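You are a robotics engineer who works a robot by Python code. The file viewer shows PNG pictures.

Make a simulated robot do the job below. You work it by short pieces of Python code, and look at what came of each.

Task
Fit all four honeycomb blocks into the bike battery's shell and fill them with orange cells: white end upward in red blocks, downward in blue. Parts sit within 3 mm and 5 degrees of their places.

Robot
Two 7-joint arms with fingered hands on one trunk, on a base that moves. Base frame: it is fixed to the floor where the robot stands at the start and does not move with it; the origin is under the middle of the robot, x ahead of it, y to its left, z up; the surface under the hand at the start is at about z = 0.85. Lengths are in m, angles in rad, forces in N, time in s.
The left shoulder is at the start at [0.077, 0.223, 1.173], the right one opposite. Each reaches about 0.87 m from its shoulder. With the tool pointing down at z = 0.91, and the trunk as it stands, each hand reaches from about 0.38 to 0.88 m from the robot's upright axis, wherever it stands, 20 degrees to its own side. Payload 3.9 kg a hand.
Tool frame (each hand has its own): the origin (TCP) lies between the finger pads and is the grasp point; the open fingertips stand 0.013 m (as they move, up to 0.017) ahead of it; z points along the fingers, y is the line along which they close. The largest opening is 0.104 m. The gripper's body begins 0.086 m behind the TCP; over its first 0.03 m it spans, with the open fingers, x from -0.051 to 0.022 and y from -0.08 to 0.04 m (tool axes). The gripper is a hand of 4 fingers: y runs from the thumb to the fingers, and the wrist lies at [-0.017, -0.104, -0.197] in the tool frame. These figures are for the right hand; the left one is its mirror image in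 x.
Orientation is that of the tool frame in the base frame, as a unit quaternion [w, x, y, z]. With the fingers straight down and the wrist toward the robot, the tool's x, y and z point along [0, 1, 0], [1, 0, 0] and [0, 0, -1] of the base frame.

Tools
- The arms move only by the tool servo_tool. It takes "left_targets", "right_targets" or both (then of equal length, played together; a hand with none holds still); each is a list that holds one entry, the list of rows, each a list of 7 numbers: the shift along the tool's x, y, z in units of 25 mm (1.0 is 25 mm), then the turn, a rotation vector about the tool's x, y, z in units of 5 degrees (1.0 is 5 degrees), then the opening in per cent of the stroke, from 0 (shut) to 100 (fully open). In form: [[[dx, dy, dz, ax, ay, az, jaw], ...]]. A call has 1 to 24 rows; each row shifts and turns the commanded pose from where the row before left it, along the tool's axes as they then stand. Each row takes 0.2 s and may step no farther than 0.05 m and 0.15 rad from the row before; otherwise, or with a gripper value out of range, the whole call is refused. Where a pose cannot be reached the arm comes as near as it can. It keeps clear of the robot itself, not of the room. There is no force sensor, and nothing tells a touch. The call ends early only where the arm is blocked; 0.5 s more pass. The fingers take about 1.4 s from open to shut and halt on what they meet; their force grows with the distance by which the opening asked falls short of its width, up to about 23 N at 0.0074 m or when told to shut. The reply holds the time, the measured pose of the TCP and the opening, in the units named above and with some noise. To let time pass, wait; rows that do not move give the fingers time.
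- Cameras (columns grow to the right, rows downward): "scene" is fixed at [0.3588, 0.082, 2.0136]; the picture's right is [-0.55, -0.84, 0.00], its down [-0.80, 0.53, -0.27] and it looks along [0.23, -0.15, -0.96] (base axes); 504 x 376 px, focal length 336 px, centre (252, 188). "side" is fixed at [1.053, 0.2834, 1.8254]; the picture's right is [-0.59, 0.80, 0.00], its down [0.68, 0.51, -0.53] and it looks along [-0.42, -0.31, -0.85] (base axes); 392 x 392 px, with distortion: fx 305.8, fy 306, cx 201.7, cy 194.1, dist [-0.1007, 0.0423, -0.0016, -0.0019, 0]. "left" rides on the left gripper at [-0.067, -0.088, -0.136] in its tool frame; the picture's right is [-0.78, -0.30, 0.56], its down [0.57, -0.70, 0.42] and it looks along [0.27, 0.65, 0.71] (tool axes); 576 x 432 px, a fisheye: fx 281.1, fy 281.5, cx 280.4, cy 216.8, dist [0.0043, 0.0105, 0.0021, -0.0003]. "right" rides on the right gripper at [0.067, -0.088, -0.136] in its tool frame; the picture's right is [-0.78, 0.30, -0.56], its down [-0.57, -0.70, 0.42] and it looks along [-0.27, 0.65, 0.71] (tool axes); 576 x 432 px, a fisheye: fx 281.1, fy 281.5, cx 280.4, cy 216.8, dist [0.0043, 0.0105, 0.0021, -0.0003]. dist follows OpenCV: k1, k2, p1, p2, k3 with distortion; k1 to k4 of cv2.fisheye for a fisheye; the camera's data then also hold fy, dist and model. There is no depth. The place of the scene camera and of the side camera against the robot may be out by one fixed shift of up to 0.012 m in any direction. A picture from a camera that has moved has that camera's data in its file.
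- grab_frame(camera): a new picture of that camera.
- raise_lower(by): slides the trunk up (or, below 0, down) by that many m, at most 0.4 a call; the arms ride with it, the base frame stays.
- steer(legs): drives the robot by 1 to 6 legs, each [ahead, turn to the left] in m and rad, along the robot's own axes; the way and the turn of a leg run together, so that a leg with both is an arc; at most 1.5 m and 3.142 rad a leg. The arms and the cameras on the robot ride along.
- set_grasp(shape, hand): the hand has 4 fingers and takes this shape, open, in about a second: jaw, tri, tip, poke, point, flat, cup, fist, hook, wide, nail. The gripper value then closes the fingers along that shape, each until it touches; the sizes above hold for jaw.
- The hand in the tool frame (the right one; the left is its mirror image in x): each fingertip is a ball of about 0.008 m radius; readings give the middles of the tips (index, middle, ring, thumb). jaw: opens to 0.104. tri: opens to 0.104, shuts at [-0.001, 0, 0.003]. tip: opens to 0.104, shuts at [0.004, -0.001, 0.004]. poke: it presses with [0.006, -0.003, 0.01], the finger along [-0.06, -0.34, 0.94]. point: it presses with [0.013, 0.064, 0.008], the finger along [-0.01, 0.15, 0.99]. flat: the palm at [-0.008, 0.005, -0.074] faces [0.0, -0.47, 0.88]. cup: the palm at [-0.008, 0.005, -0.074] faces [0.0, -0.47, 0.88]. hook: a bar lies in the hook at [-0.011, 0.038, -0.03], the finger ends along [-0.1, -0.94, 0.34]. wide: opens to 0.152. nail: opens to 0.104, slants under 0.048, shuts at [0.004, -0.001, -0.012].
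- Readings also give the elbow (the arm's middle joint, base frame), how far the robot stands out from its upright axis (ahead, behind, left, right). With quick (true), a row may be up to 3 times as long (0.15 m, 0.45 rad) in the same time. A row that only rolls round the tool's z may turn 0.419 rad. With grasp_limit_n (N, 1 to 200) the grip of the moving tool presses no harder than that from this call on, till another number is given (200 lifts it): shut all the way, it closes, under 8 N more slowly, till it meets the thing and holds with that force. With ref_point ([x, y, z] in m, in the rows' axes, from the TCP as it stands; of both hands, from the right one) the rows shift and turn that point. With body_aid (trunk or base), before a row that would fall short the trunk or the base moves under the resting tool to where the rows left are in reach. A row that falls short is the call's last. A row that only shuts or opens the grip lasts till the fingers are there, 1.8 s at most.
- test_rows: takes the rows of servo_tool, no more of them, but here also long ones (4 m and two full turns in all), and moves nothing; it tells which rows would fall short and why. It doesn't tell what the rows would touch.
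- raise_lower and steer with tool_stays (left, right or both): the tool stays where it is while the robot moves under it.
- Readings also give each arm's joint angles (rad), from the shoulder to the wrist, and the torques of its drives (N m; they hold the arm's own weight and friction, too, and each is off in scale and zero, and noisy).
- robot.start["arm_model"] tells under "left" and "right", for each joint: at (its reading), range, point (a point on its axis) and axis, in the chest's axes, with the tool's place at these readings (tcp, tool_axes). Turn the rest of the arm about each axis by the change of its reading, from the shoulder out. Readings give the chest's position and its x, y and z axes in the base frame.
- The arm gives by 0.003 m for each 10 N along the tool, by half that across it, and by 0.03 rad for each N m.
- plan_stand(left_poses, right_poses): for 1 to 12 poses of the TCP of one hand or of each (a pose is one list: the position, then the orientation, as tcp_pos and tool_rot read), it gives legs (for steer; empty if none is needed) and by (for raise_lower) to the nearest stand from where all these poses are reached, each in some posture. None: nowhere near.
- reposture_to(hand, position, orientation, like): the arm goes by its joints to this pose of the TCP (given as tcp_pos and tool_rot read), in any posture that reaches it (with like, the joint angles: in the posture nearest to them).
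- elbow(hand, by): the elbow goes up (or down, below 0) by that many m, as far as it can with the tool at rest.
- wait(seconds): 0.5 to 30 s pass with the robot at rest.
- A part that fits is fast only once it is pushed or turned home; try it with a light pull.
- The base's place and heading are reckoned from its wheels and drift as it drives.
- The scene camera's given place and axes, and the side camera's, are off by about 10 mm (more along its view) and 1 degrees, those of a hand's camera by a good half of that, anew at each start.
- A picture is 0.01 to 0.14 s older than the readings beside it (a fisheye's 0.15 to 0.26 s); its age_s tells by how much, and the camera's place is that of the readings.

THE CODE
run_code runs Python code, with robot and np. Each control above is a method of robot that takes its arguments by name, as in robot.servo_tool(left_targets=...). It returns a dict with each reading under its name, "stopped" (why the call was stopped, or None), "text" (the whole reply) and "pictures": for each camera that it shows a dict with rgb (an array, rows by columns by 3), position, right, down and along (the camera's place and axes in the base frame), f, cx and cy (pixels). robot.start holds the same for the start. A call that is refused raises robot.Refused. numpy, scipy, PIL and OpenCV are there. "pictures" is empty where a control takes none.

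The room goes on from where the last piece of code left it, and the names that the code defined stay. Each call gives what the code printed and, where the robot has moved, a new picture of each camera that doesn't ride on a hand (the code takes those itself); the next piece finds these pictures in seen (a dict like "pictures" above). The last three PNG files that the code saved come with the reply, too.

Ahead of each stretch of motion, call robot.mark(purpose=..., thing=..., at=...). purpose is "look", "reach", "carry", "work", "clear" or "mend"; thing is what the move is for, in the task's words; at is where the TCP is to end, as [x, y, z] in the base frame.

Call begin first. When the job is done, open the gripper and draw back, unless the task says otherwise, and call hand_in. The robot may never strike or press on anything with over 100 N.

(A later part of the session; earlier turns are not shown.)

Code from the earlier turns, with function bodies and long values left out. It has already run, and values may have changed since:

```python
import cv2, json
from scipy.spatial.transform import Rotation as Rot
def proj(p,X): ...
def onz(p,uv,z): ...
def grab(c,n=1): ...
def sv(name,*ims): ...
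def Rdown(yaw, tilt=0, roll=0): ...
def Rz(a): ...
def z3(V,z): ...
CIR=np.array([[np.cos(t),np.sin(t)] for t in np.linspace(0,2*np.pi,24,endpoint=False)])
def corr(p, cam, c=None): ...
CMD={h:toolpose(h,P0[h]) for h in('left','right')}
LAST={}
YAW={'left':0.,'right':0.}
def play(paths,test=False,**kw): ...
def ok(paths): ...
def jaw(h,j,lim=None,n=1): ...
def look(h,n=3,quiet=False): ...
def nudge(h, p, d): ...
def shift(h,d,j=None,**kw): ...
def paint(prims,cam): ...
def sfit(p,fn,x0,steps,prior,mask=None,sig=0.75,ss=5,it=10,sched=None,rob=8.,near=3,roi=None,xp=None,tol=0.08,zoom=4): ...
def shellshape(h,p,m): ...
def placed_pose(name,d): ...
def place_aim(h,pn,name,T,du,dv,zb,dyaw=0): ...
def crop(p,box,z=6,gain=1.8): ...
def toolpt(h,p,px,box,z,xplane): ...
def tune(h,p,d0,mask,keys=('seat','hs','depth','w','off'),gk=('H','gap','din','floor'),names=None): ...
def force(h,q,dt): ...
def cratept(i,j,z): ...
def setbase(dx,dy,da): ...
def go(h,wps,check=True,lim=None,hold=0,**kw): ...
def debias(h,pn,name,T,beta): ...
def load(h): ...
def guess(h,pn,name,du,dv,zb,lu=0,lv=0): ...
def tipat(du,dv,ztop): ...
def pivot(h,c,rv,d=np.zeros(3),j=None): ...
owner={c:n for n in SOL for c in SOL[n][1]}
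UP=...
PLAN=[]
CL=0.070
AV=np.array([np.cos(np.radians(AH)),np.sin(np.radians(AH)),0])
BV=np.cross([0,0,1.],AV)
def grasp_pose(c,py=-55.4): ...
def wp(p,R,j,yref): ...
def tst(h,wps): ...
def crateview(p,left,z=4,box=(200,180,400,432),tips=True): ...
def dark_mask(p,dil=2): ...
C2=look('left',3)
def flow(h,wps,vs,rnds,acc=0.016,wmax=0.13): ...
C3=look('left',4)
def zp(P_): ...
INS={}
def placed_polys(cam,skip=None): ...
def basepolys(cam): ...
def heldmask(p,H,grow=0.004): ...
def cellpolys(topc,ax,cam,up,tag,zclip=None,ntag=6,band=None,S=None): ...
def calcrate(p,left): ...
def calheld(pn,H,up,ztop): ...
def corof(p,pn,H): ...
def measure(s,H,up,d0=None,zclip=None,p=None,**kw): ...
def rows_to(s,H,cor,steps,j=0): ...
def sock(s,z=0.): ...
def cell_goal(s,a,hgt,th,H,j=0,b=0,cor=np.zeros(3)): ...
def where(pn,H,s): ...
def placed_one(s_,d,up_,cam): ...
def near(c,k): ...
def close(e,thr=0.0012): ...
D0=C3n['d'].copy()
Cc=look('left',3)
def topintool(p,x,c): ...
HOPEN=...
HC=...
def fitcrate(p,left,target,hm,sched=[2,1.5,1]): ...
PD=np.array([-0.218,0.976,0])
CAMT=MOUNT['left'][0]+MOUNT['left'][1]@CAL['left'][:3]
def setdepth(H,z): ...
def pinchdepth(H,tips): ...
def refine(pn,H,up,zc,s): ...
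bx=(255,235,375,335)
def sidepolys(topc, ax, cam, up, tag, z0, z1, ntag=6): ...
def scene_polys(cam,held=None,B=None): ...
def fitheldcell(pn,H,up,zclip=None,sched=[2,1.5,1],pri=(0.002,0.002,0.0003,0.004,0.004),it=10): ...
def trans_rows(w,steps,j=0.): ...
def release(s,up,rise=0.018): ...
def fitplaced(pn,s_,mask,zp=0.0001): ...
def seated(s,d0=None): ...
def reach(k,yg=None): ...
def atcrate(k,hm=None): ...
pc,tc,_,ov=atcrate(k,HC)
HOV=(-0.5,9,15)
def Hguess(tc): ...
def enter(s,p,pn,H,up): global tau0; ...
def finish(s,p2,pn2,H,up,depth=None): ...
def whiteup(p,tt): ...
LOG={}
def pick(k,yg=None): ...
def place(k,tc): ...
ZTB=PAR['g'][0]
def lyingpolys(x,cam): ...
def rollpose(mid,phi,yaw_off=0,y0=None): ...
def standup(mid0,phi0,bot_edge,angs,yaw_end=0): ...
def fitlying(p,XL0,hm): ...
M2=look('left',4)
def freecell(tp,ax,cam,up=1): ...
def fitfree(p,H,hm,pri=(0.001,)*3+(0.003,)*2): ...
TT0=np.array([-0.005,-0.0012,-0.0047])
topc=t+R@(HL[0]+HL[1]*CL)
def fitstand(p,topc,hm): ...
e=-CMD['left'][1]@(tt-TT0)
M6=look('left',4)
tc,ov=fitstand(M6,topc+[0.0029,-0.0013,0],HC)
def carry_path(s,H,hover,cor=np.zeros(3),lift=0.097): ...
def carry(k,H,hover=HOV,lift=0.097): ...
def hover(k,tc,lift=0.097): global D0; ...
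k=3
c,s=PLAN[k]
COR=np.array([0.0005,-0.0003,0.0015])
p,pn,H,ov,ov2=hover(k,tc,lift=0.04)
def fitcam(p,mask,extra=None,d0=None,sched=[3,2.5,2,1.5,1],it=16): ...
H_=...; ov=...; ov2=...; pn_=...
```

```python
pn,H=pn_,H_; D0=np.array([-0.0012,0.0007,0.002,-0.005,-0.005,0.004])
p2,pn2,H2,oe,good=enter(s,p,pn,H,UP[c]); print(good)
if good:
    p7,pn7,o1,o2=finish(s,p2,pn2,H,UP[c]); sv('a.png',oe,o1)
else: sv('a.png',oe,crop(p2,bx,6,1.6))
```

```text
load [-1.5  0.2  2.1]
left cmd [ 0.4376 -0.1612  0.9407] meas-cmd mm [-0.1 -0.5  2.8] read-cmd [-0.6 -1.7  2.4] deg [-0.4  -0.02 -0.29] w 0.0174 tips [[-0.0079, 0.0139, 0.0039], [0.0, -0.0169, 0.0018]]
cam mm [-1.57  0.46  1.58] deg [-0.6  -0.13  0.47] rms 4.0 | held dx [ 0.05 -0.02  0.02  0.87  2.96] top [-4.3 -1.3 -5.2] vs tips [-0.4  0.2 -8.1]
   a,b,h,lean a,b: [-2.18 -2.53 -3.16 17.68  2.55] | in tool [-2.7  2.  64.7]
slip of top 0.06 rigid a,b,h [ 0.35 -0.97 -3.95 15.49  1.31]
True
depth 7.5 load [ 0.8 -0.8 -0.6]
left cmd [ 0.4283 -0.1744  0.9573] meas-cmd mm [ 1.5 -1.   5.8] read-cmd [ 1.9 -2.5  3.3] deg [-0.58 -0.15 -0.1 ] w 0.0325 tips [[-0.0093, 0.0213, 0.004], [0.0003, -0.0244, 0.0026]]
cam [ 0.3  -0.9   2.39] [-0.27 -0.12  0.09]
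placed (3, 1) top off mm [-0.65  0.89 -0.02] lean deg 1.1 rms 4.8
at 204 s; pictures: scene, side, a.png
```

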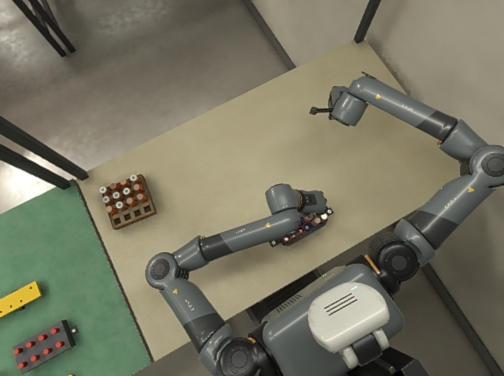

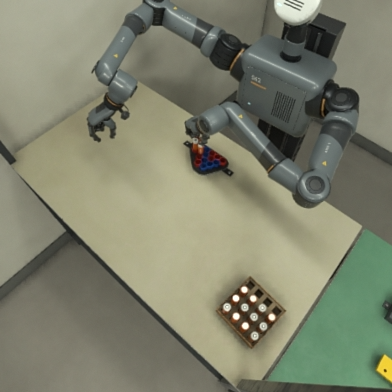

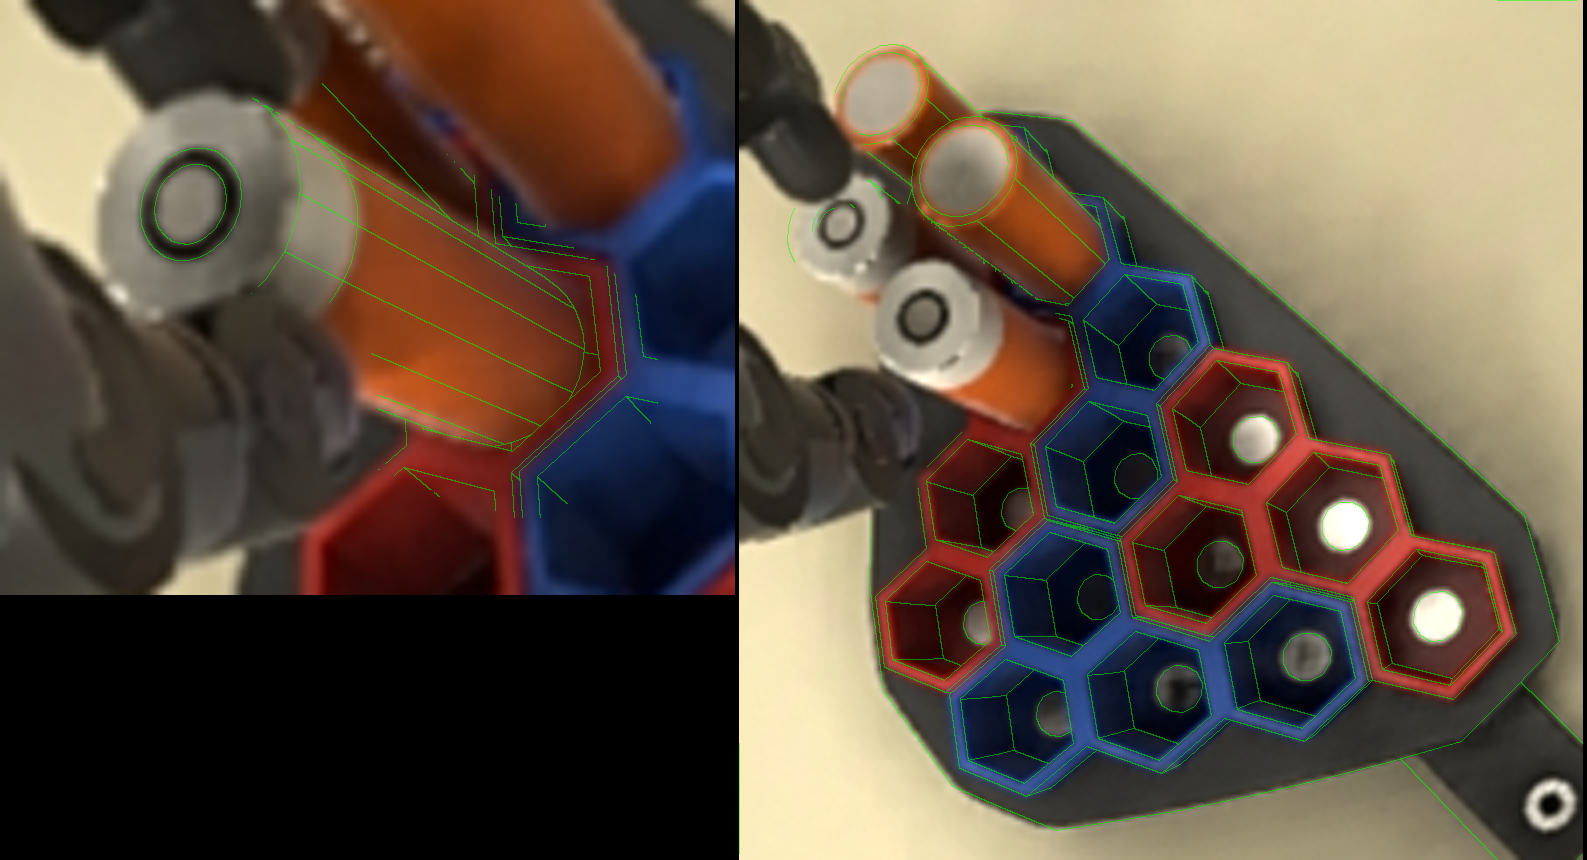

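```python
INS={k_:(np.zeros(3),v[1]) for k_,v in INS.items()}
GC=np.array([0.0015,0.0001,-0.0016]); COR=np.array([0.0002,-0.0005,0.002])
def pick(k,yg=None):
    c,s=PLAN[k]; reach(k,yg); pg,tt,e,ov=atcrate(k); u,col=whiteup(pg,tt); print('white up?',u,col,'wanted',int(owner[s].startswith('red')))
    LOG[k]=dict(pg=pg,og=ov,e=e); assert u==UP[c]==int(owner[s].startswith('red')) and np.linalg.norm(e)<0.005
    close(e*0.75); pc,tc,_,ov=atcrate(k,HC); LOG[k].update(pc=pc,tc=tc,oc=ov); assert np.abs(tc-[-0.0041,-0.001,-0.0048]).max()<0.0019
    return tc
k=4; c,s=PLAN[k]; tc=pick(k)
p,pn,H,ov,ov2=hover(k,tc)
r_=lambda im,f:cv2.resize(im,None,fx=f,fy=f,interpolation=cv2.INTER_AREA)
sv('a.png',r_(LOG[k]['oc'],0.6),r_(ov2,0.7),r_(ov,0.8))
```

```text
rows 18
left cmd [0.7958 0.2609 0.9204] meas-cmd mm [-0.2 -0.5  3.1] read-cmd [ 0.4 -1.  -1.2] deg [-0.38 -0.31  0.04] w 0.032 tips [[-0.0093, 0.0213, 0.004], [0.0003, -0.0244, 0.0026]]
crate fit mm [ 0.04 -0.24 -1.38] deg [-0.29 -0.16  0.25] cell [0.08 0.  ] rms 4.9 | top in tool [-3.7 -0.8 -4.2]
hand off its aim mm [-1.11 -0.69  0.5 ] tool [1.26 0.36 0.5 ]
white up? 0 [123.  60.  22.] wanted 0
closed w 0.0178 [[-0.0075, 0.014, 0.0041], [0.0014, -0.0167, 0.0016]]
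left cmd [0.7958 0.2609 0.9204] meas-cmd mm [-0.3 -0.3  3.4] read-cmd [ 0.3 -0.9 -0.9] deg [-0.39 -0.28  0.03] w 0.0178 tips [[-0.0075, 0.014, 0.0041], [0.0014, -0.0167, 0.0016]]
crate fit mm [-0.03  0.24 -1.23] deg [-0.17 -0.15  0.26] cell [0.73 0.94] rms 5.0 | top in tool [-3.1 -0.5 -4.1]
hand off its aim mm [-1.84 -0.93  0.57] tool [1.93 0.74 0.57]
rows 20
left cmd [ 0.4127 -0.1473  0.9544] meas-cmd mm [1.2 0.9 3.2] read-cmd [ 2.2 -0.7  3.2] deg [-0.24  0.16  0.09] w 0.0175 tips [[-0.0075, 0.014, 0.0041], [-0.0007, -0.0168, 0.0041]]
cam mm [-0.96  0.92  1.75] deg [-0.39 -0.61  0.12] rms 4.0 | held dx [-0.53  0.12 -0.04 -0.37 -0.04] top [-3.9 -1.3 -5. ] vs tips [ 0.2  0.1 -9.1]
   a,b,h,lean a,b: [ 0.06  0.1   8.86 14.81  0.83] | in tool [-3.7 -1.5 65. ]
depth by pinch -3.5, by crate -5.0 -> a,b,h,lean: [-0.32 -0.11  8.26 14.6   0.78] in tool [-3.6 -1.2 65.7]
cor [ 0.77 -0.17  1.82]
at 215 s; pictures: scene, side, a.png
```

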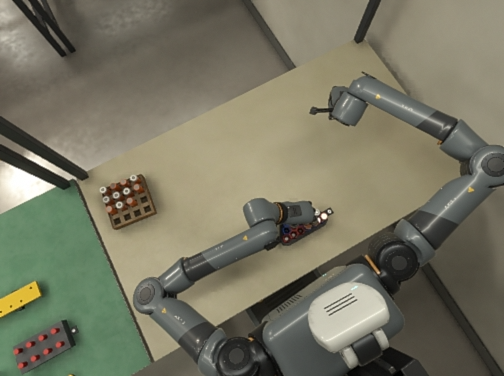

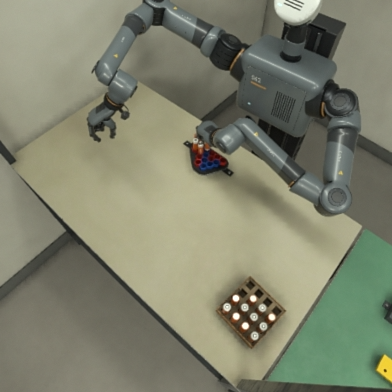

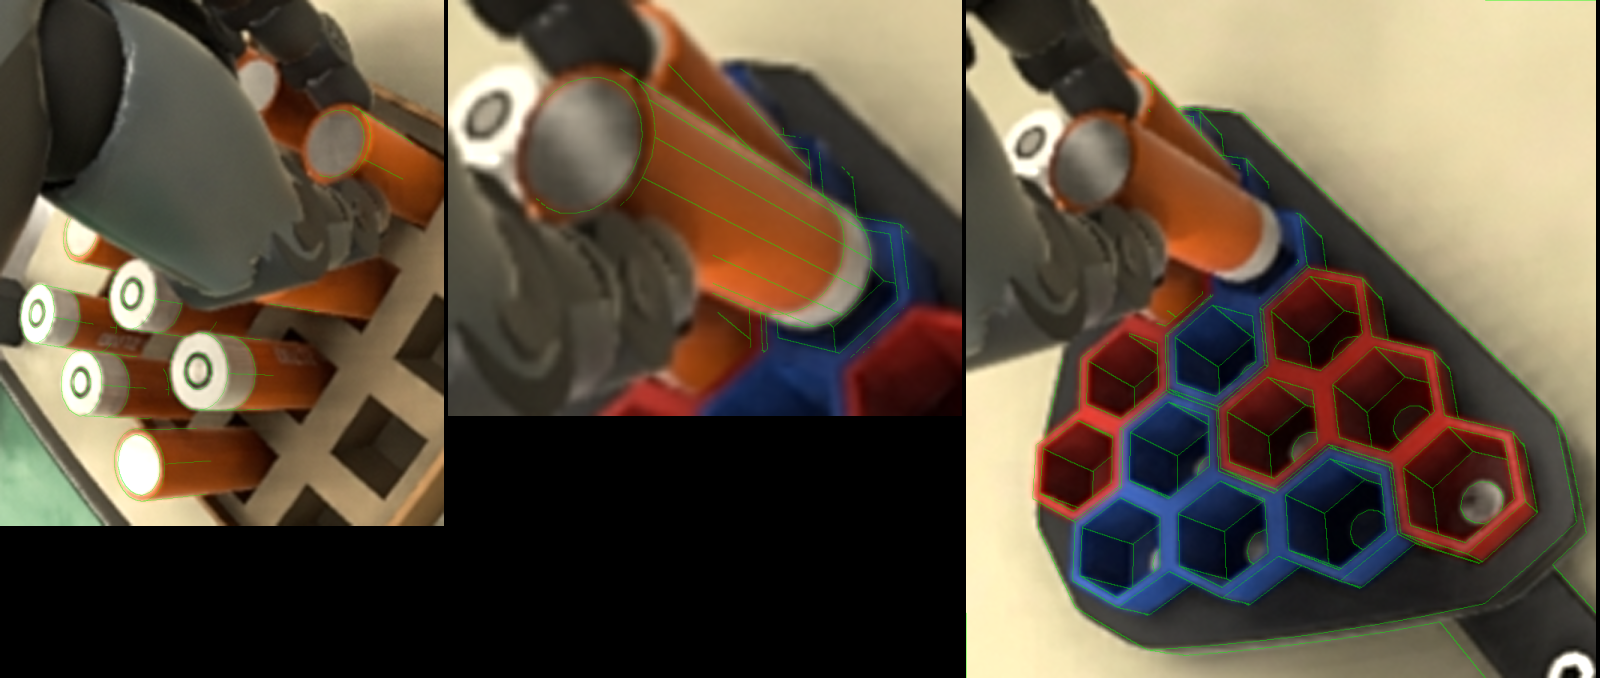

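```python
def putin(k,p,pn,H):
    c,s=PLAN[k]; p2,pn2,H2,oe,good=enter(s,p,pn,H,UP[c]); LOG.setdefault(k,{}).update(p=p,pn=pn,H=H,p2=p2,pn2=pn2,H2=H2,oe=oe)
    if not good: sv('a.png',oe,crop(p2,bx,6,1.6)); raise RuntimeError('not in')
    p7,pn7,o1,o2=finish(s,p2,pn2,H,UP[c]); LOG[k].update(p7=p7,pn7=pn7,o1=o1,off=INS[s][0].copy()); INS[s]=(np.zeros(3),UP[c])
    sv('a.png',r_(oe,0.8),o1); assert np.linalg.norm(LOG[k]['off'][:2])<0.003
putin(k,p,pn,H)
```

```text
load [-0.7  0.4  0.6]
left cmd [ 0.4134 -0.1461  0.9419] meas-cmd mm [0.5 0.1 4.1] read-cmd [ 0.6 -1.6  0.6] deg [-0.2   0.08  0.05] w 0.0177 tips [[-0.0075, 0.014, 0.0041], [-0.0007, -0.0168, 0.0041]]
cam mm [-1.33 -0.05  2.47] deg [-0.21 -0.9   0.04] rms 4.0 | held dx [ 0.01 -0.06 -0.05 -0.79  0.1 ] top [-3.8 -0.9 -4.3] vs tips [ 0.3  0.5 -8.4]
   a,b,h,lean a,b: [ 0.64  0.26 -3.83 14.56  0.28] | in tool [-4.4 -1.1 65.7]
slip of top 0.06 rigid a,b,h [ 0.91 -0.49 -3.95 14.28  0.89]
depth 7.9 load [-0.1 -0.3  0.3]
left cmd [ 0.4038 -0.1593  0.9581] meas-cmd mm [0.5 0.3 3.9] read-cmd [ 0.6 -0.7  2.4] deg [-0.61 -0.02 -0.03] w 0.0318 tips [[-0.0092, 0.0227, 0.0041], [0.0005, -0.0245, 0.0031]]
cam [-0.77 -0.46  1.52] [-0.34 -0.18  0.14]
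placed (3, 0) top off mm [ 0.55  0.71 -0.04] lean deg 0.9 rms 4.4
at 220 s; pictures: scene, side, a.png
```

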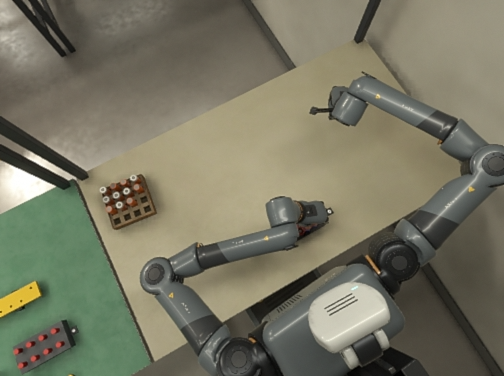

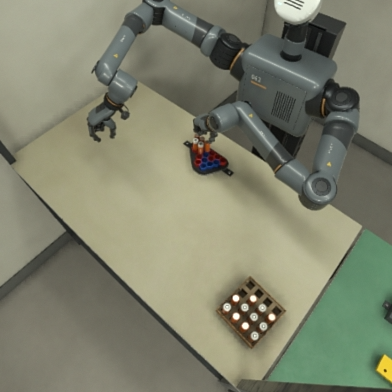

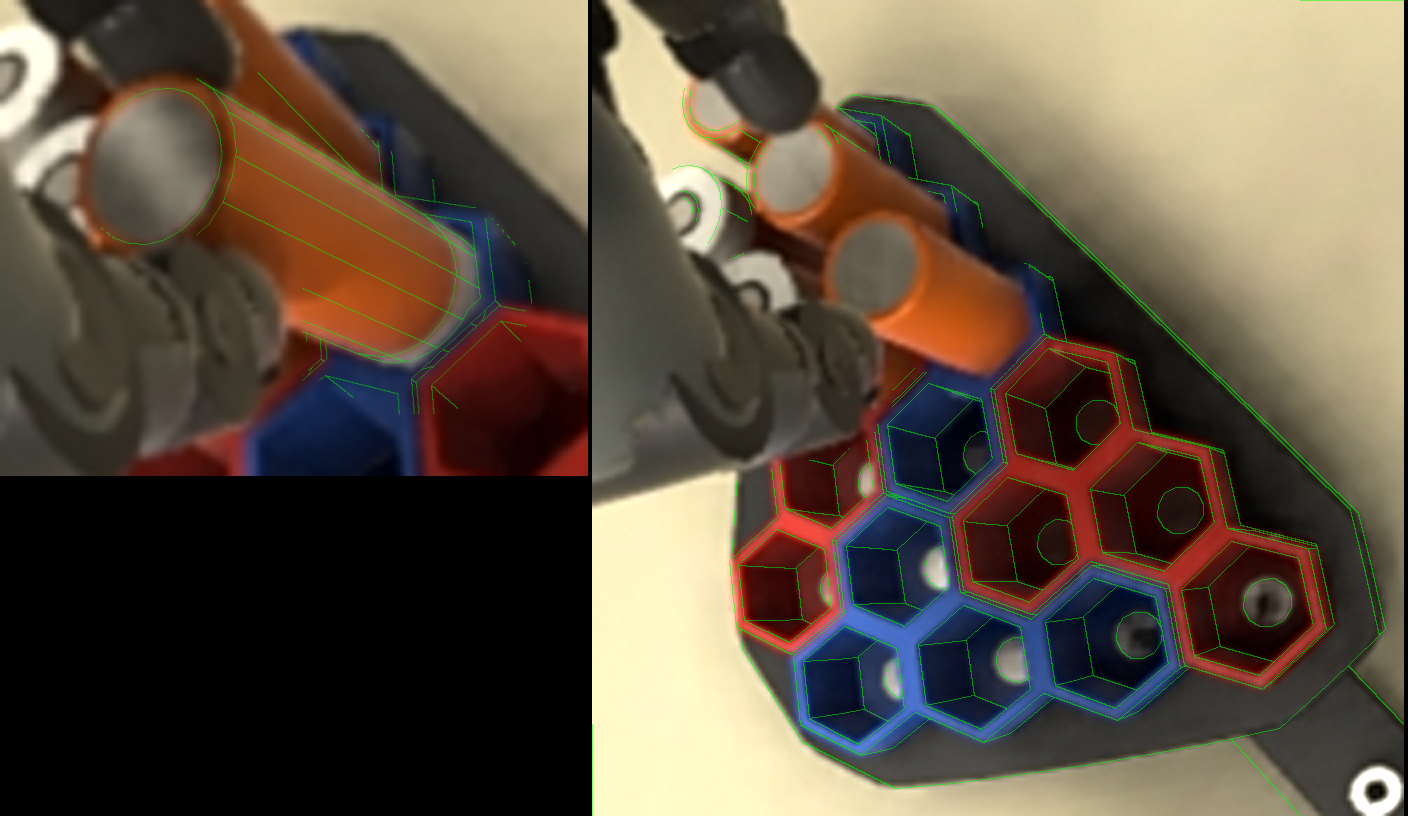

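```python
def trans_rows(w,steps,j=0.):
    p,R=CMD['left']; return [(p+(AV*(a-w[0])+BV*(0.25-w[1])+np.array([0,0,h-w[2]]))/1000,R,j,YAW['left']) for a,h in steps]
def fetch(k,yg=None):
    tc=pick(k,yg); p,pn,H,ov,ov2=hover(k,tc); LOG[k].update(ocam=ov,oh=ov2)
    sv('a.png',r_(LOG[k]['oc'],0.55),r_(ov2,0.7),r_(ov,0.75)); return p,pn,H
GC=np.array([0.0011,-0.0001,-0.0015])
k=5; p,pn,H=fetch(k)
```

```text
rows 19
left cmd [0.8092 0.3319 0.9203] meas-cmd mm [-1.2  0.9 -1.1] read-cmd [-0.6  0.8 -3.4] deg [ 0.12 -0.31  0.08] w 0.0321 tips [[-0.0092, 0.0227, 0.0041], [0.0005, -0.0245, 0.0031]]
crate fit mm [-0.27  0.3  -2.92] deg [ 0.05  0.15 -0.06] cell [ 0.08 -0.06] rms 4.8 | top in tool [-4.2  0.4 -6.2]
hand off its aim mm [-1.73  0.51 -1.54] tool [ 0.8   1.62 -1.54]
white up? 1 [109.  98.  82.] wanted 1
closed w 0.0174 [[-0.0075, 0.0144, 0.0044], [0.001, -0.0171, 0.0021]]
left cmd [0.8105 0.3315 0.9215] meas-cmd mm [-0.6 -0.2 -1.7] read-cmd [-0.  -0.9 -1.3] deg [ 0.14 -0.25  0.09] w 0.0174 tips [[-0.0075, 0.0144, 0.0044], [0.001, -0.0171, 0.0021]]
crate fit mm [-0.    0.06 -3.06] deg [ 0.03 -0.11  0.02] cell [1.2 0.3] rms 4.6 | top in tool [-4.1 -0.9 -5.1]
hand off its aim mm [-0.81 -0.45 -0.36] tool [ 0.88  0.29 -0.36]
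rows 21
Traceback (most recent call last):
  File "code148", line 7, in <module>
    k=5; p,pn,H=fetch(k)
                ~~~~~^^^
  File "code148", line 4, in fetch
    tc=pick(k,yg); p,pn,H,ov,ov2=hover(k,tc); LOG[k].update(ocam=ov,oh=ov2)
                                 ~~~~~^^^^^^
  File "code143", line 11, in hover
    c,s=PLAN[k]; Hs=Hguess(tc); carry(k,Hs,HOV,lift)
                                ~~~~~^^^^^^^^^^^^^^^
  File "code143", line 8, in carry
    play({'left':pth+[pth[-1]]*(2 if len(pth)!=23 else 1)}); print('rows',len(pth)); assert LAST['left_grip_width']>0.011,'cell lost'
                                                                                            ^^^^^^^^^^^^^^^^^^^^^^^^^^^^^
AssertionError: cell lost
at 231 s; pictures: scene, side
```

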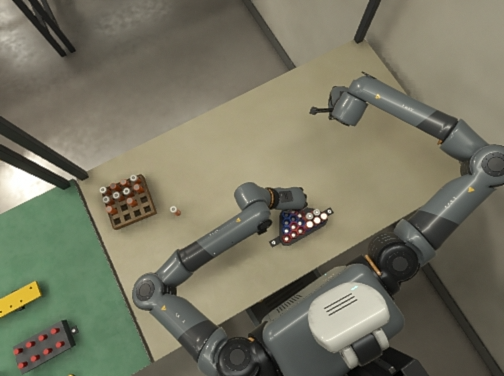

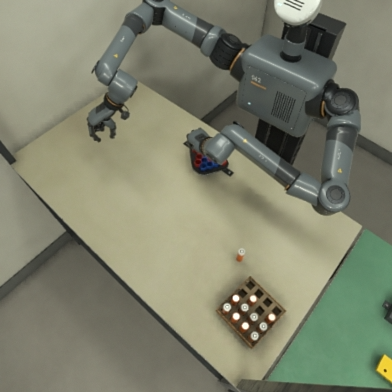

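```python
print(LAST['text'].split('right_tcp')[0])
S=grab('scene',3); Sd=grab('side',3); out={}
for nm,P_,e in (('scene',S,(173.5,208.5)),('side',Sd,(242,251.5))):
    q=corr(P_,nm); x0=onz(q,[e],ZTB+CL)[0][:2]
    x,cov,rms,ov=sfit(P_,lambda x:(q,cellpolys(np.r_[x,ZTB+CL],np.array([0,0,1.]),q['position'],1,'h',ntag=2)),x0,[5e-4]*2,[0.005]*2,sched=[1.5,1],ss=8,zoom=10); out[nm]=ov; out[nm+'x']=x; print(nm,x.round(4))
sv('a.png',out['scene'],out['side'],crop(S,(85,160,200,250),6,1.1))
sv('b.png',crop(LOG[5]['pg'],bx,5,1.5),crop(LOG[5]['pc'],bx,5,1.5),crop(LOG[4]['pc'],bx,5,1.5))
for nm,pp in (('1',C2),('2',Cc),('4a',LOG[3]['pc']),('lying',M2),('4b',M6),('5',LOG[4]['pc']),('6',LOG[5]['pc']),('5 hover',LOG[4]['p']),('5 open',LOG[4]['pg'])): print(nm,(pp['tips']*1e3).round(1).tolist())
```

```text
t: 230.9
left_tcp_pos: [0.4621, -0.1518, 0.9533]
left_tool_rot: [0.118, 0.975, -0.181, -0.055]
left_grip_width: 0.0
left_shape: tip
left_fingertips: [[-0.0065, 0.0021, 0.0044], [0.0108, -0.002, -0.0571], [0.0298, -0.0055, -0.0628], [0.0027, -0.0052, 0.0016]]
left_joint angles: [1.077, 0.646, -1.101, 2.142, 1.662, -0.911, -0.393]
left_joint torques: [11.71, 0.94, 9.51, 0.59, -0.38, 0.53, 0.07]
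left_elbow: [0.4749, 0.3223, 1.0907]

scene [0.6936 0.1866]
side [0.6957 0.1871]
1 [[-7.5, 14.0, 3.9], [10.9, -2.8, -50.9], [30.1, -7.1, -59.0], [1.2, -17.5, 2.2]]
2 [[-7.6, 13.7, 3.8], [10.5, -3.2, -50.6], [30.6, -7.0, -59.4], [1.8, -16.8, 2.1]]
4a [[-8.2, 14.4, 3.4], [11.3, -4.3, -51.2], [29.9, -7.1, -58.6], [1.6, -17.3, 2.7]]
lying [[-8.4, 15.9, 3.7], [11.1, -2.8, -50.8], [30.0, -7.1, -59.1], [0.9, -15.3, 2.0]]
4b [[-7.9, 13.9, 3.9], [10.8, -3.0, -52.0], [30.6, -6.4, -59.9], [1.3, -17.3, 3.5]]
5 [[-7.5, 14.0, 4.1], [11.0, -3.3, -50.7], [30.0, -6.6, -59.3], [1.4, -16.7, 1.6]]
6 [[-7.5, 14.4, 4.4], [10.7, -2.8, -51.4], [30.2, -6.5, -59.7], [1.0, -17.1, 2.1]]
5 hover [[-7.5, 14.0, 4.1], [11.5, -2.5, -56.9], [30.2, -4.9, -64.8], [-0.7, -16.8, 4.1]]
5 open [[-9.3, 21.3, 4.0], [11.0, -4.0, -46.0], [30.0, -6.6, -54.9], [0.3, -24.4, 2.6]]
at 231 s; pictures: a.png, b.png
```

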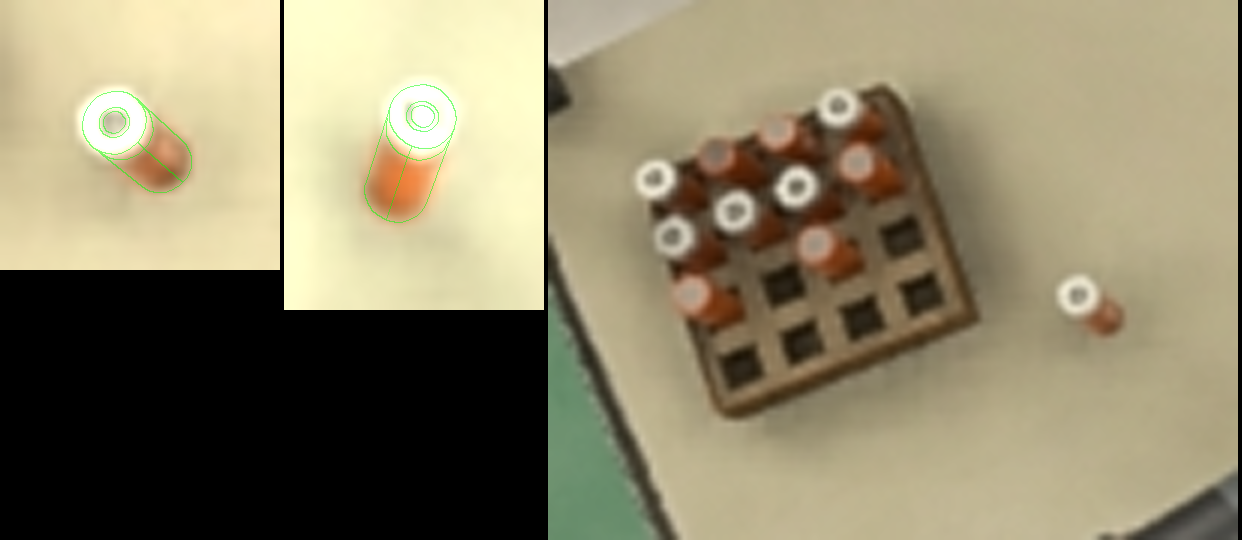

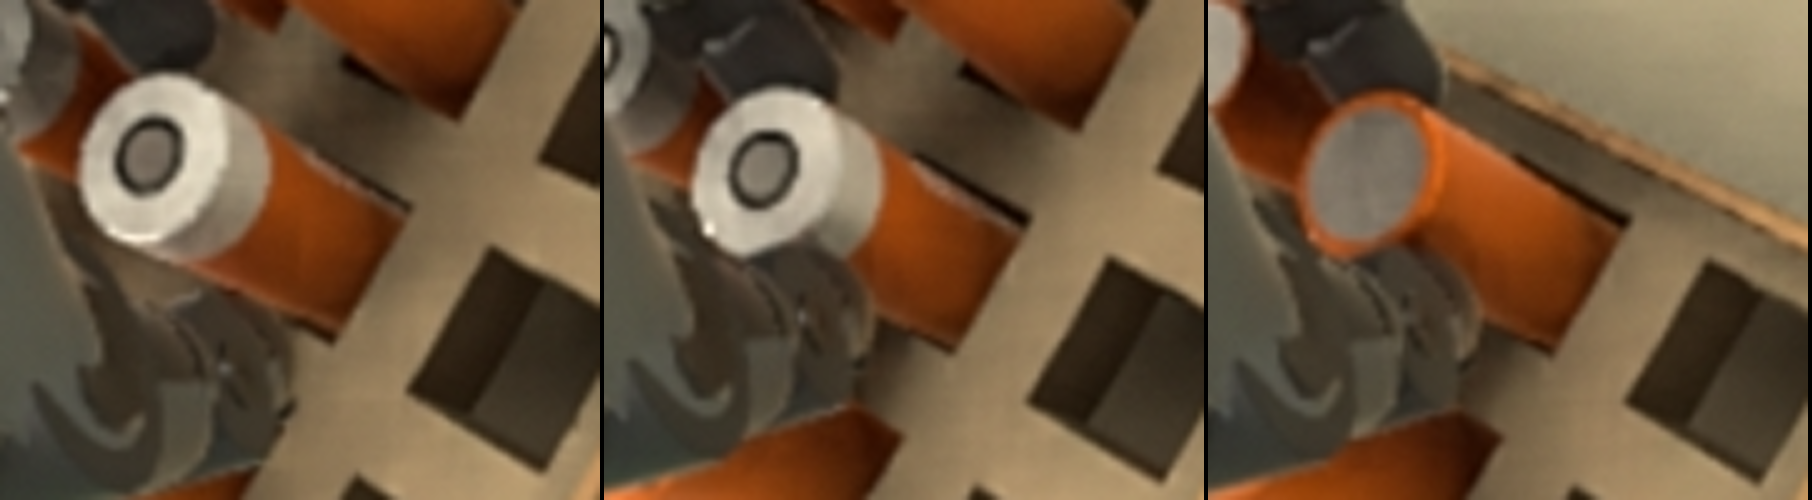

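```python
topc=np.r_[(out['scenex']+out['sidex'])/2,ZTB+CL]; yg=-62.; g=topc-Rdown(yg)@TT0-np.array([0.0003,-0.0005,-0.001]); p=CMD['left'][0]; y0=YAW['left']
e0=Rot.from_matrix(Rdown(y0).T@CMD['left'][1]).as_rotvec(); a=p+AV*0.05; a[2]=0.972
pth=flow('left',[(a,y0+5,10,e0*0.85),(np.r_[g[:2],0.975],yg,31),(g,yg,31)],[0.04,0.047,0.022],[(0.025,0.05),(0.06,0.028)]); ok({'left':pth}); print(len(pth))
robot.mark(purpose='mend',thing='dropped orange cell, standing on the table',at=g.tolist())
play({'left':pth+[pth[-1]]*2})
N1=look('left',4); tt,ov=fitstand(N1,topc,HOPEN); e=-CMD['left'][1]@(tt-TT0); print(e)
sv('a.png',ov)
```

```text
15
left cmd [0.6993 0.1886 0.918 ] meas-cmd mm [-1.4 -0.3  0.2] read-cmd [-0.4  0.1 -0.2] deg [-0.17 -0.32 -0.03] w 0.0299 tips [[-0.009, 0.0229, 0.0042], [0.0008, -0.0252, 0.0027]]
[-0.7  -0.05  0.79] top in tool [-5.62 -0.9  -4.49]
[0.0004  0.00055 0.00021]
at 235 s; pictures: scene, side, a.png
```

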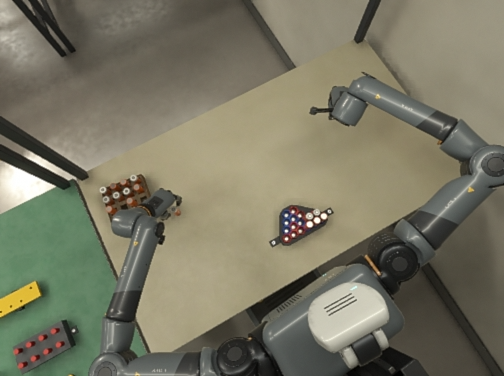

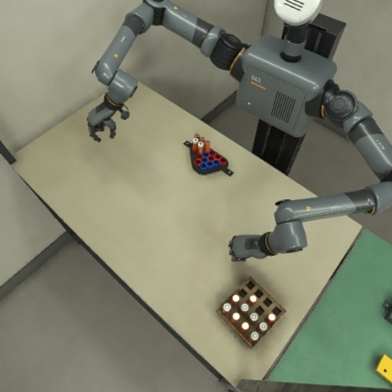

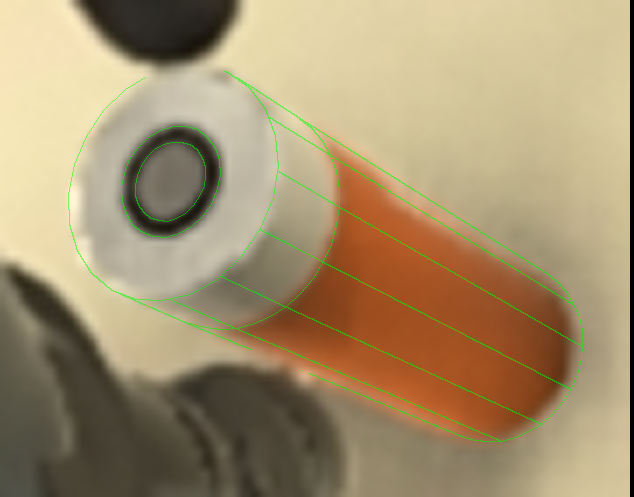

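```python
def rd(tag):
    print(tag,'t',LAST['t'],'w',LAST['left_grip_width'],(np.array(LAST['left_fingertips'])*1e3).round(1).tolist(),LAST['stopped'])
rd('open'); close(e); rd('closed'); N2=look('left',4,quiet=True); t2,_=fitstand(N2,topc,HC)
jaw('left',0,n=2); rd('held'); N3=look('left',4,quiet=True); t3,_=fitstand(N3,topc,HC)
sv('a.png',crop(N2,bx,6,1.4),crop(N3,bx,6,1.4))
```

```text
open t 234.5 w 0.0299 [[-9.0, 22.9, 4.2], [10.7, -2.8, -45.8], [29.9, -7.0, -54.1], [0.8, -25.2, 2.7]] None
closed w 0.0143 [[-0.0082, 0.013, 0.0037], [0.0022, -0.0168, 0.0021]]
closed t 236.0 w 0.0143 [[-8.2, 13.0, 3.7], [11.0, -3.4, -51.7], [30.2, -6.6, -59.4], [2.2, -16.8, 2.1]] None
[-0.24  1.37  0.46] top in tool [-4.54 -1.94 -4.16]
held t 236.8 w 0.0139 [[-8.2, 13.0, 3.7], [10.9, -3.6, -56.6], [30.2, -5.1, -63.6], [2.2, -16.8, 2.1]] None
[-0.35  1.54  0.64] top in tool [-4.55 -2.14 -4.34]
at 237 s; pictures: scene, side, a.png
```

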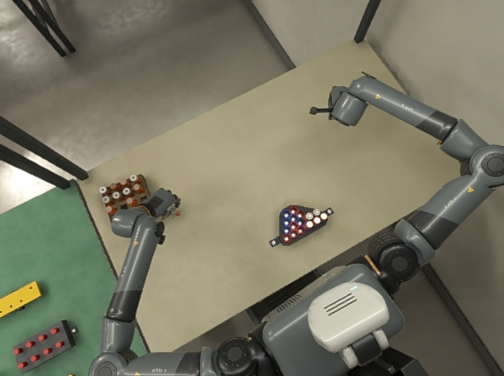

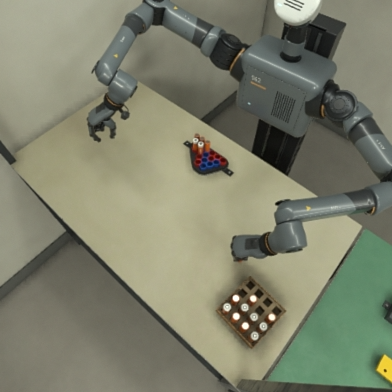

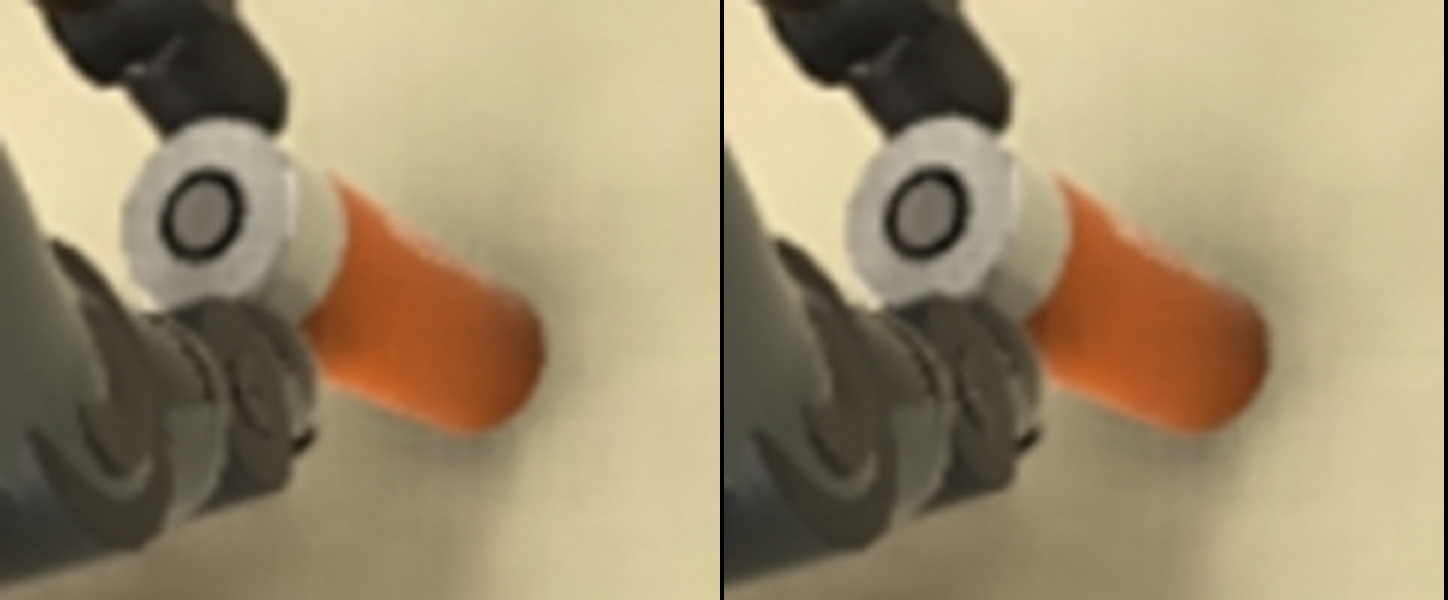

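```python
def topfit(p,tc,up,hm=None):
    # place of the cell's upper end in the hand at a given depth (its end face only)
    t,R=p['tool']; q=corr(p,'left'); ax=-R[:,2]; keep=np.zeros((432,576),np.uint8)
    cv2.fillConvexPoly(keep,cv2.convexHull(np.round(proj(q,t+R@(tc+z3(CIR*(0.008 if up else 0.0105),0)))).astype(np.int32)),1)
    x,cov,rms,ov=sfit(p,lambda x:(q,cellpolys(t+R@(tc+np.r_[x,0]),ax,q['position'],up,'h',ntag=3)),np.zeros(2),[2e-4]*2,[0.01]*2,mask=keep*HC,sched=[3,2,1.5,1],it=9,roi=[255,240,330,305],zoom=6)
    return tc+np.r_[x,0],ov
def slipof(a,b):
    # split the picture shift into a slide along the cell and a roll across the pinch (mm)
    v=a-CAMT; A=np.array([-v[:2]/v[2],[PD[1],-PD[0]]]).T; return np.linalg.solve(A,(b-a)[:2])*1e3
ta,_=topfit(N3,t3,1); k=5; c,s=PLAN[k]
robot.mark(purpose='carry',thing='orange cell, white end up, to a red block',at=cell_goal(s,0,-8,0,Hguess(t3))[0].tolist())
shift('left',[0,0,0.005],n=2,hold=2); rd('lifted'); N4=look('left',4,quiet=True); tb,o=topfit(N4,ta,1); print((ta*1e3).round(2),(tb*1e3).round(2),'down, across',slipof(ta,tb).round(2))
for nm,pa_,pb_,tc_,u in (('1',C2,C3,[-0.0035,-0.0009,-0.0026],0),('2',Cc,None,None,1),('3',pc,None,None,0),('5',LOG[4]['pc'],LOG[4]['p'],LOG[4]['tc'],0)):
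    if pb_ is not None: a_,_=topfit(pa_,np.array(tc_),u); b_,_=topfit(pb_,a_,u); print(nm,slipof(a_,b_).round(2))
sv('a.png',crop(N3,bx,6,1.4),crop(N4,bx,6,1.4))
```

```text
Traceback (most recent call last):
  File "code152", line 10, in <module>
    ta,_=topfit(N3,t3,1); k=5; c,s=PLAN[k]
         ~~~~~~^^^^^^^^^
  File "code152", line 4, in topfit
    cv2.fillConvexPoly(keep,cv2.convexHull(np.round(proj(q,t+R@(tc+z3(CIR*(0.008 if up else 0.0105),0)))).astype(np.int32)),1)
                                                             ~^^~~~~~~~~~~~~~~~~~~~~~~~~~~~~~~~~~~~~~~~
ValueError: matmul: Input operand 1 has a mismatch in its core dimension 0, with gufunc signature (n?,k),(k,m?)->(n?,m?) (size 24 is different from 3)
at 237 s; pictures: none, as the robot has not moved
```

```python
def topfit(p,tc,up,hm=None):
    t,R=p['tool']; q=corr(p,'left'); ax=-R[:,2]; keep=np.zeros((432,576),np.uint8)
    cv2.fillConvexPoly(keep,cv2.convexHull(np.round(proj(q,t+(tc+z3(CIR*(0.0085 if up else 0.0105),0))@R.T)).astype(np.int32)),1)
    x,cov,rms,ov=sfit(p,lambda x:(q,cellpolys(t+R@(tc+np.r_[x,0]),ax,q['position'],up,'h',ntag=3)),np.zeros(2),[2e-4]*2,[0.01]*2,mask=keep*HC,sched=[3,2,1.5,1],it=9,roi=[255,240,330,305],zoom=6)
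    return tc+np.r_[x,0],ov
for nm,pa_,pb_,tc_,u in (('1',C2,C3,[-0.0035,-0.0009,-0.0026],0),('5',LOG[4]['pc'],LOG[4]['p'],LOG[4]['tc'],0)):
    a_,_=topfit(pa_,np.array(tc_),u); b_,_=topfit(pb_,a_,u); print(nm,slipof(a_,b_).round(2))
ta,_=topfit(N3,t3,1); k=5; c,s=PLAN[k]
robot.mark(purpose='carry',thing='orange cell, white end up, to a red block',at=cell_goal(s,0,-8,0,Hguess(t3))[0].tolist())
shift('left',[0,0,0.005],n=2,hold=2); rd('lifted'); N4=look('left',4,quiet=True); tb,o=topfit(N4,ta,1); print((ta*1e3).round(2),(tb*1e3).round(2),'down, across',slipof(ta,tb).round(2))
sv('a.png',crop(N3,bx,6,1.4),crop(N4,bx,6,1.4))
```

```text
1 [-1.54 -1.21]
5 [-0.81 -0.35]
lifted t 237.7 w 0.0136 [[-8.2, 13.0, 3.7], [10.6, -2.1, -58.1], [30.2, -5.1, -63.6], [1.1, -17.0, 3.6]] None
[-4.54 -2.27 -4.34] [-4.89 -2.63 -4.34] down, across [ 0.53 -0.12]
at 238 s; pictures: scene, side, a.png
```

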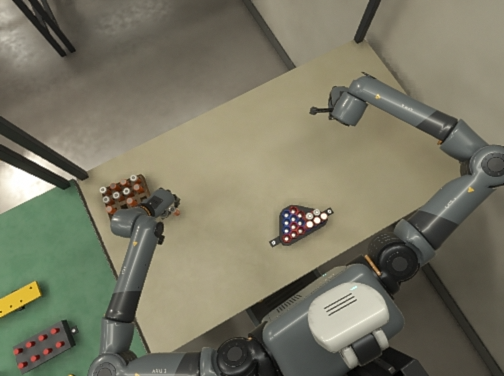

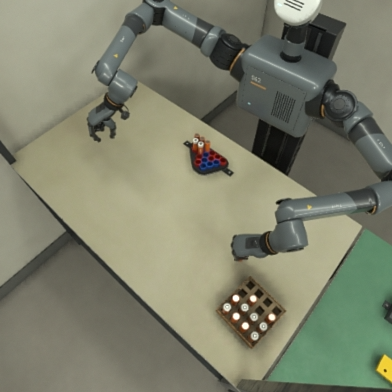

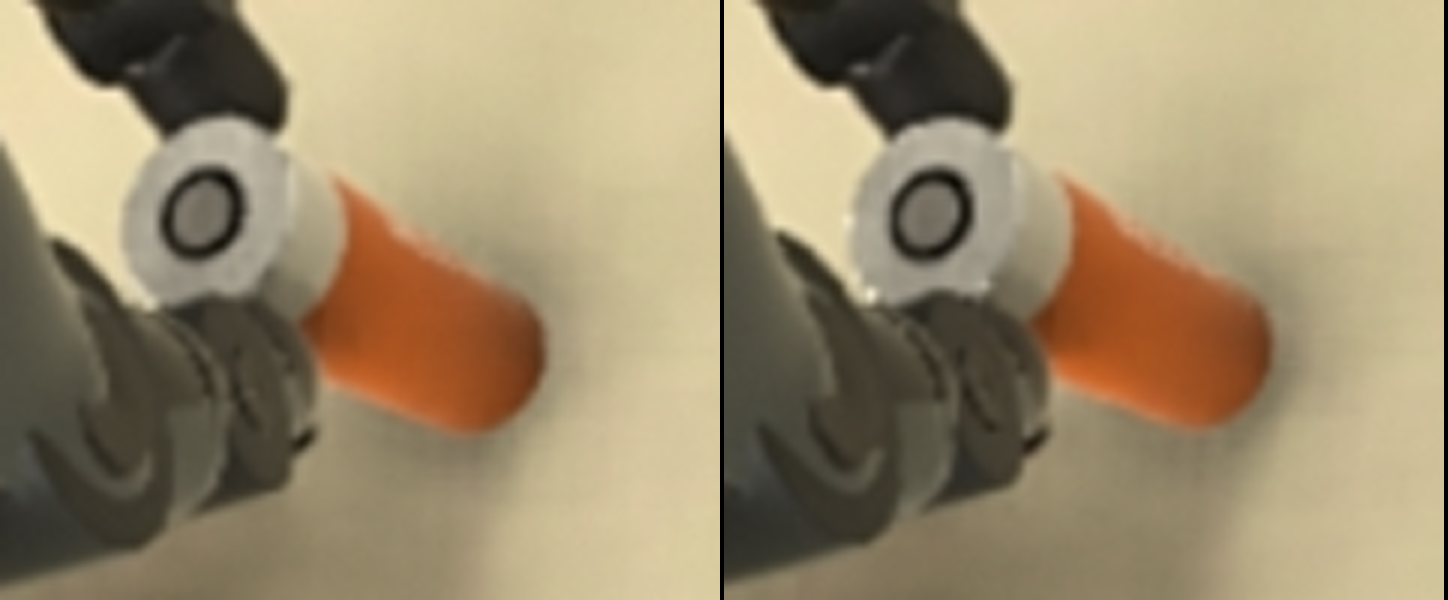

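```python
def carry_path(s,H,hover,cor=np.zeros(3),lift=0.097):
    p=CMD['left'][0]; y=YAW['left']; tailw=[cell_goal(s,50,58,hover[2],H,cor=cor),cell_goal(s,*hover,H,cor=cor)]
    if lift<0.06: return flow('left',[(p+[0,0,lift],y,0)]+tailw,[0.02,0.04,0.024],[(0.015,0.05),(0.05,0.03)],acc=0.009)
    return flow('left',[(p+[0,0,lift],y,0)]+tailw,[0.022,0.045,0.026],[(0.022,0.04),(0.05,0.03)],acc=0.0095)
tc=t3+[0,0,0.0003]
p,pn,H,ov,ov2=hover(k,tc,lift=0.03); tb2,_=topfit(p,tb,1); print('since the lift check',slipof(tb,tb2).round(2))
sv('a.png',ov2,ov)
```

```text
rows 18
left cmd [ 0.4605 -0.1532  0.9548] meas-cmd mm [1.4 0.6 3.4] read-cmd [ 1.1 -0.4  1.9] deg [-0.38 -0.06 -0.22] w 0.0136 tips [[-0.0074, 0.0148, 0.0035], [0.0011, -0.017, 0.0036]]
cam mm [0.34 0.59 2.28] deg [-0.32  0.14  0.27] rms 4.3 | held dx [-0.26  0.43  0.06  0.92  1.19] top [-5.1 -2.7 -4.8] vs tips [-2.  -1.6 -8.3]
   a,b,h,lean a,b: [-1.28 -1.24 10.02 15.71  1.22] | in tool [-3.9 -1.9 65.2]
depth by pinch -1.0, by crate -4.9 -> a,b,h,lean: [-2.27 -1.83  8.42 15.41  0.93] in tool [-3.5 -1.3 67. ]
cor [ 0.34 -0.43  2.82]
since the lift check [-0.35 -0.26]
at 242 s; pictures: scene, side, a.png
```

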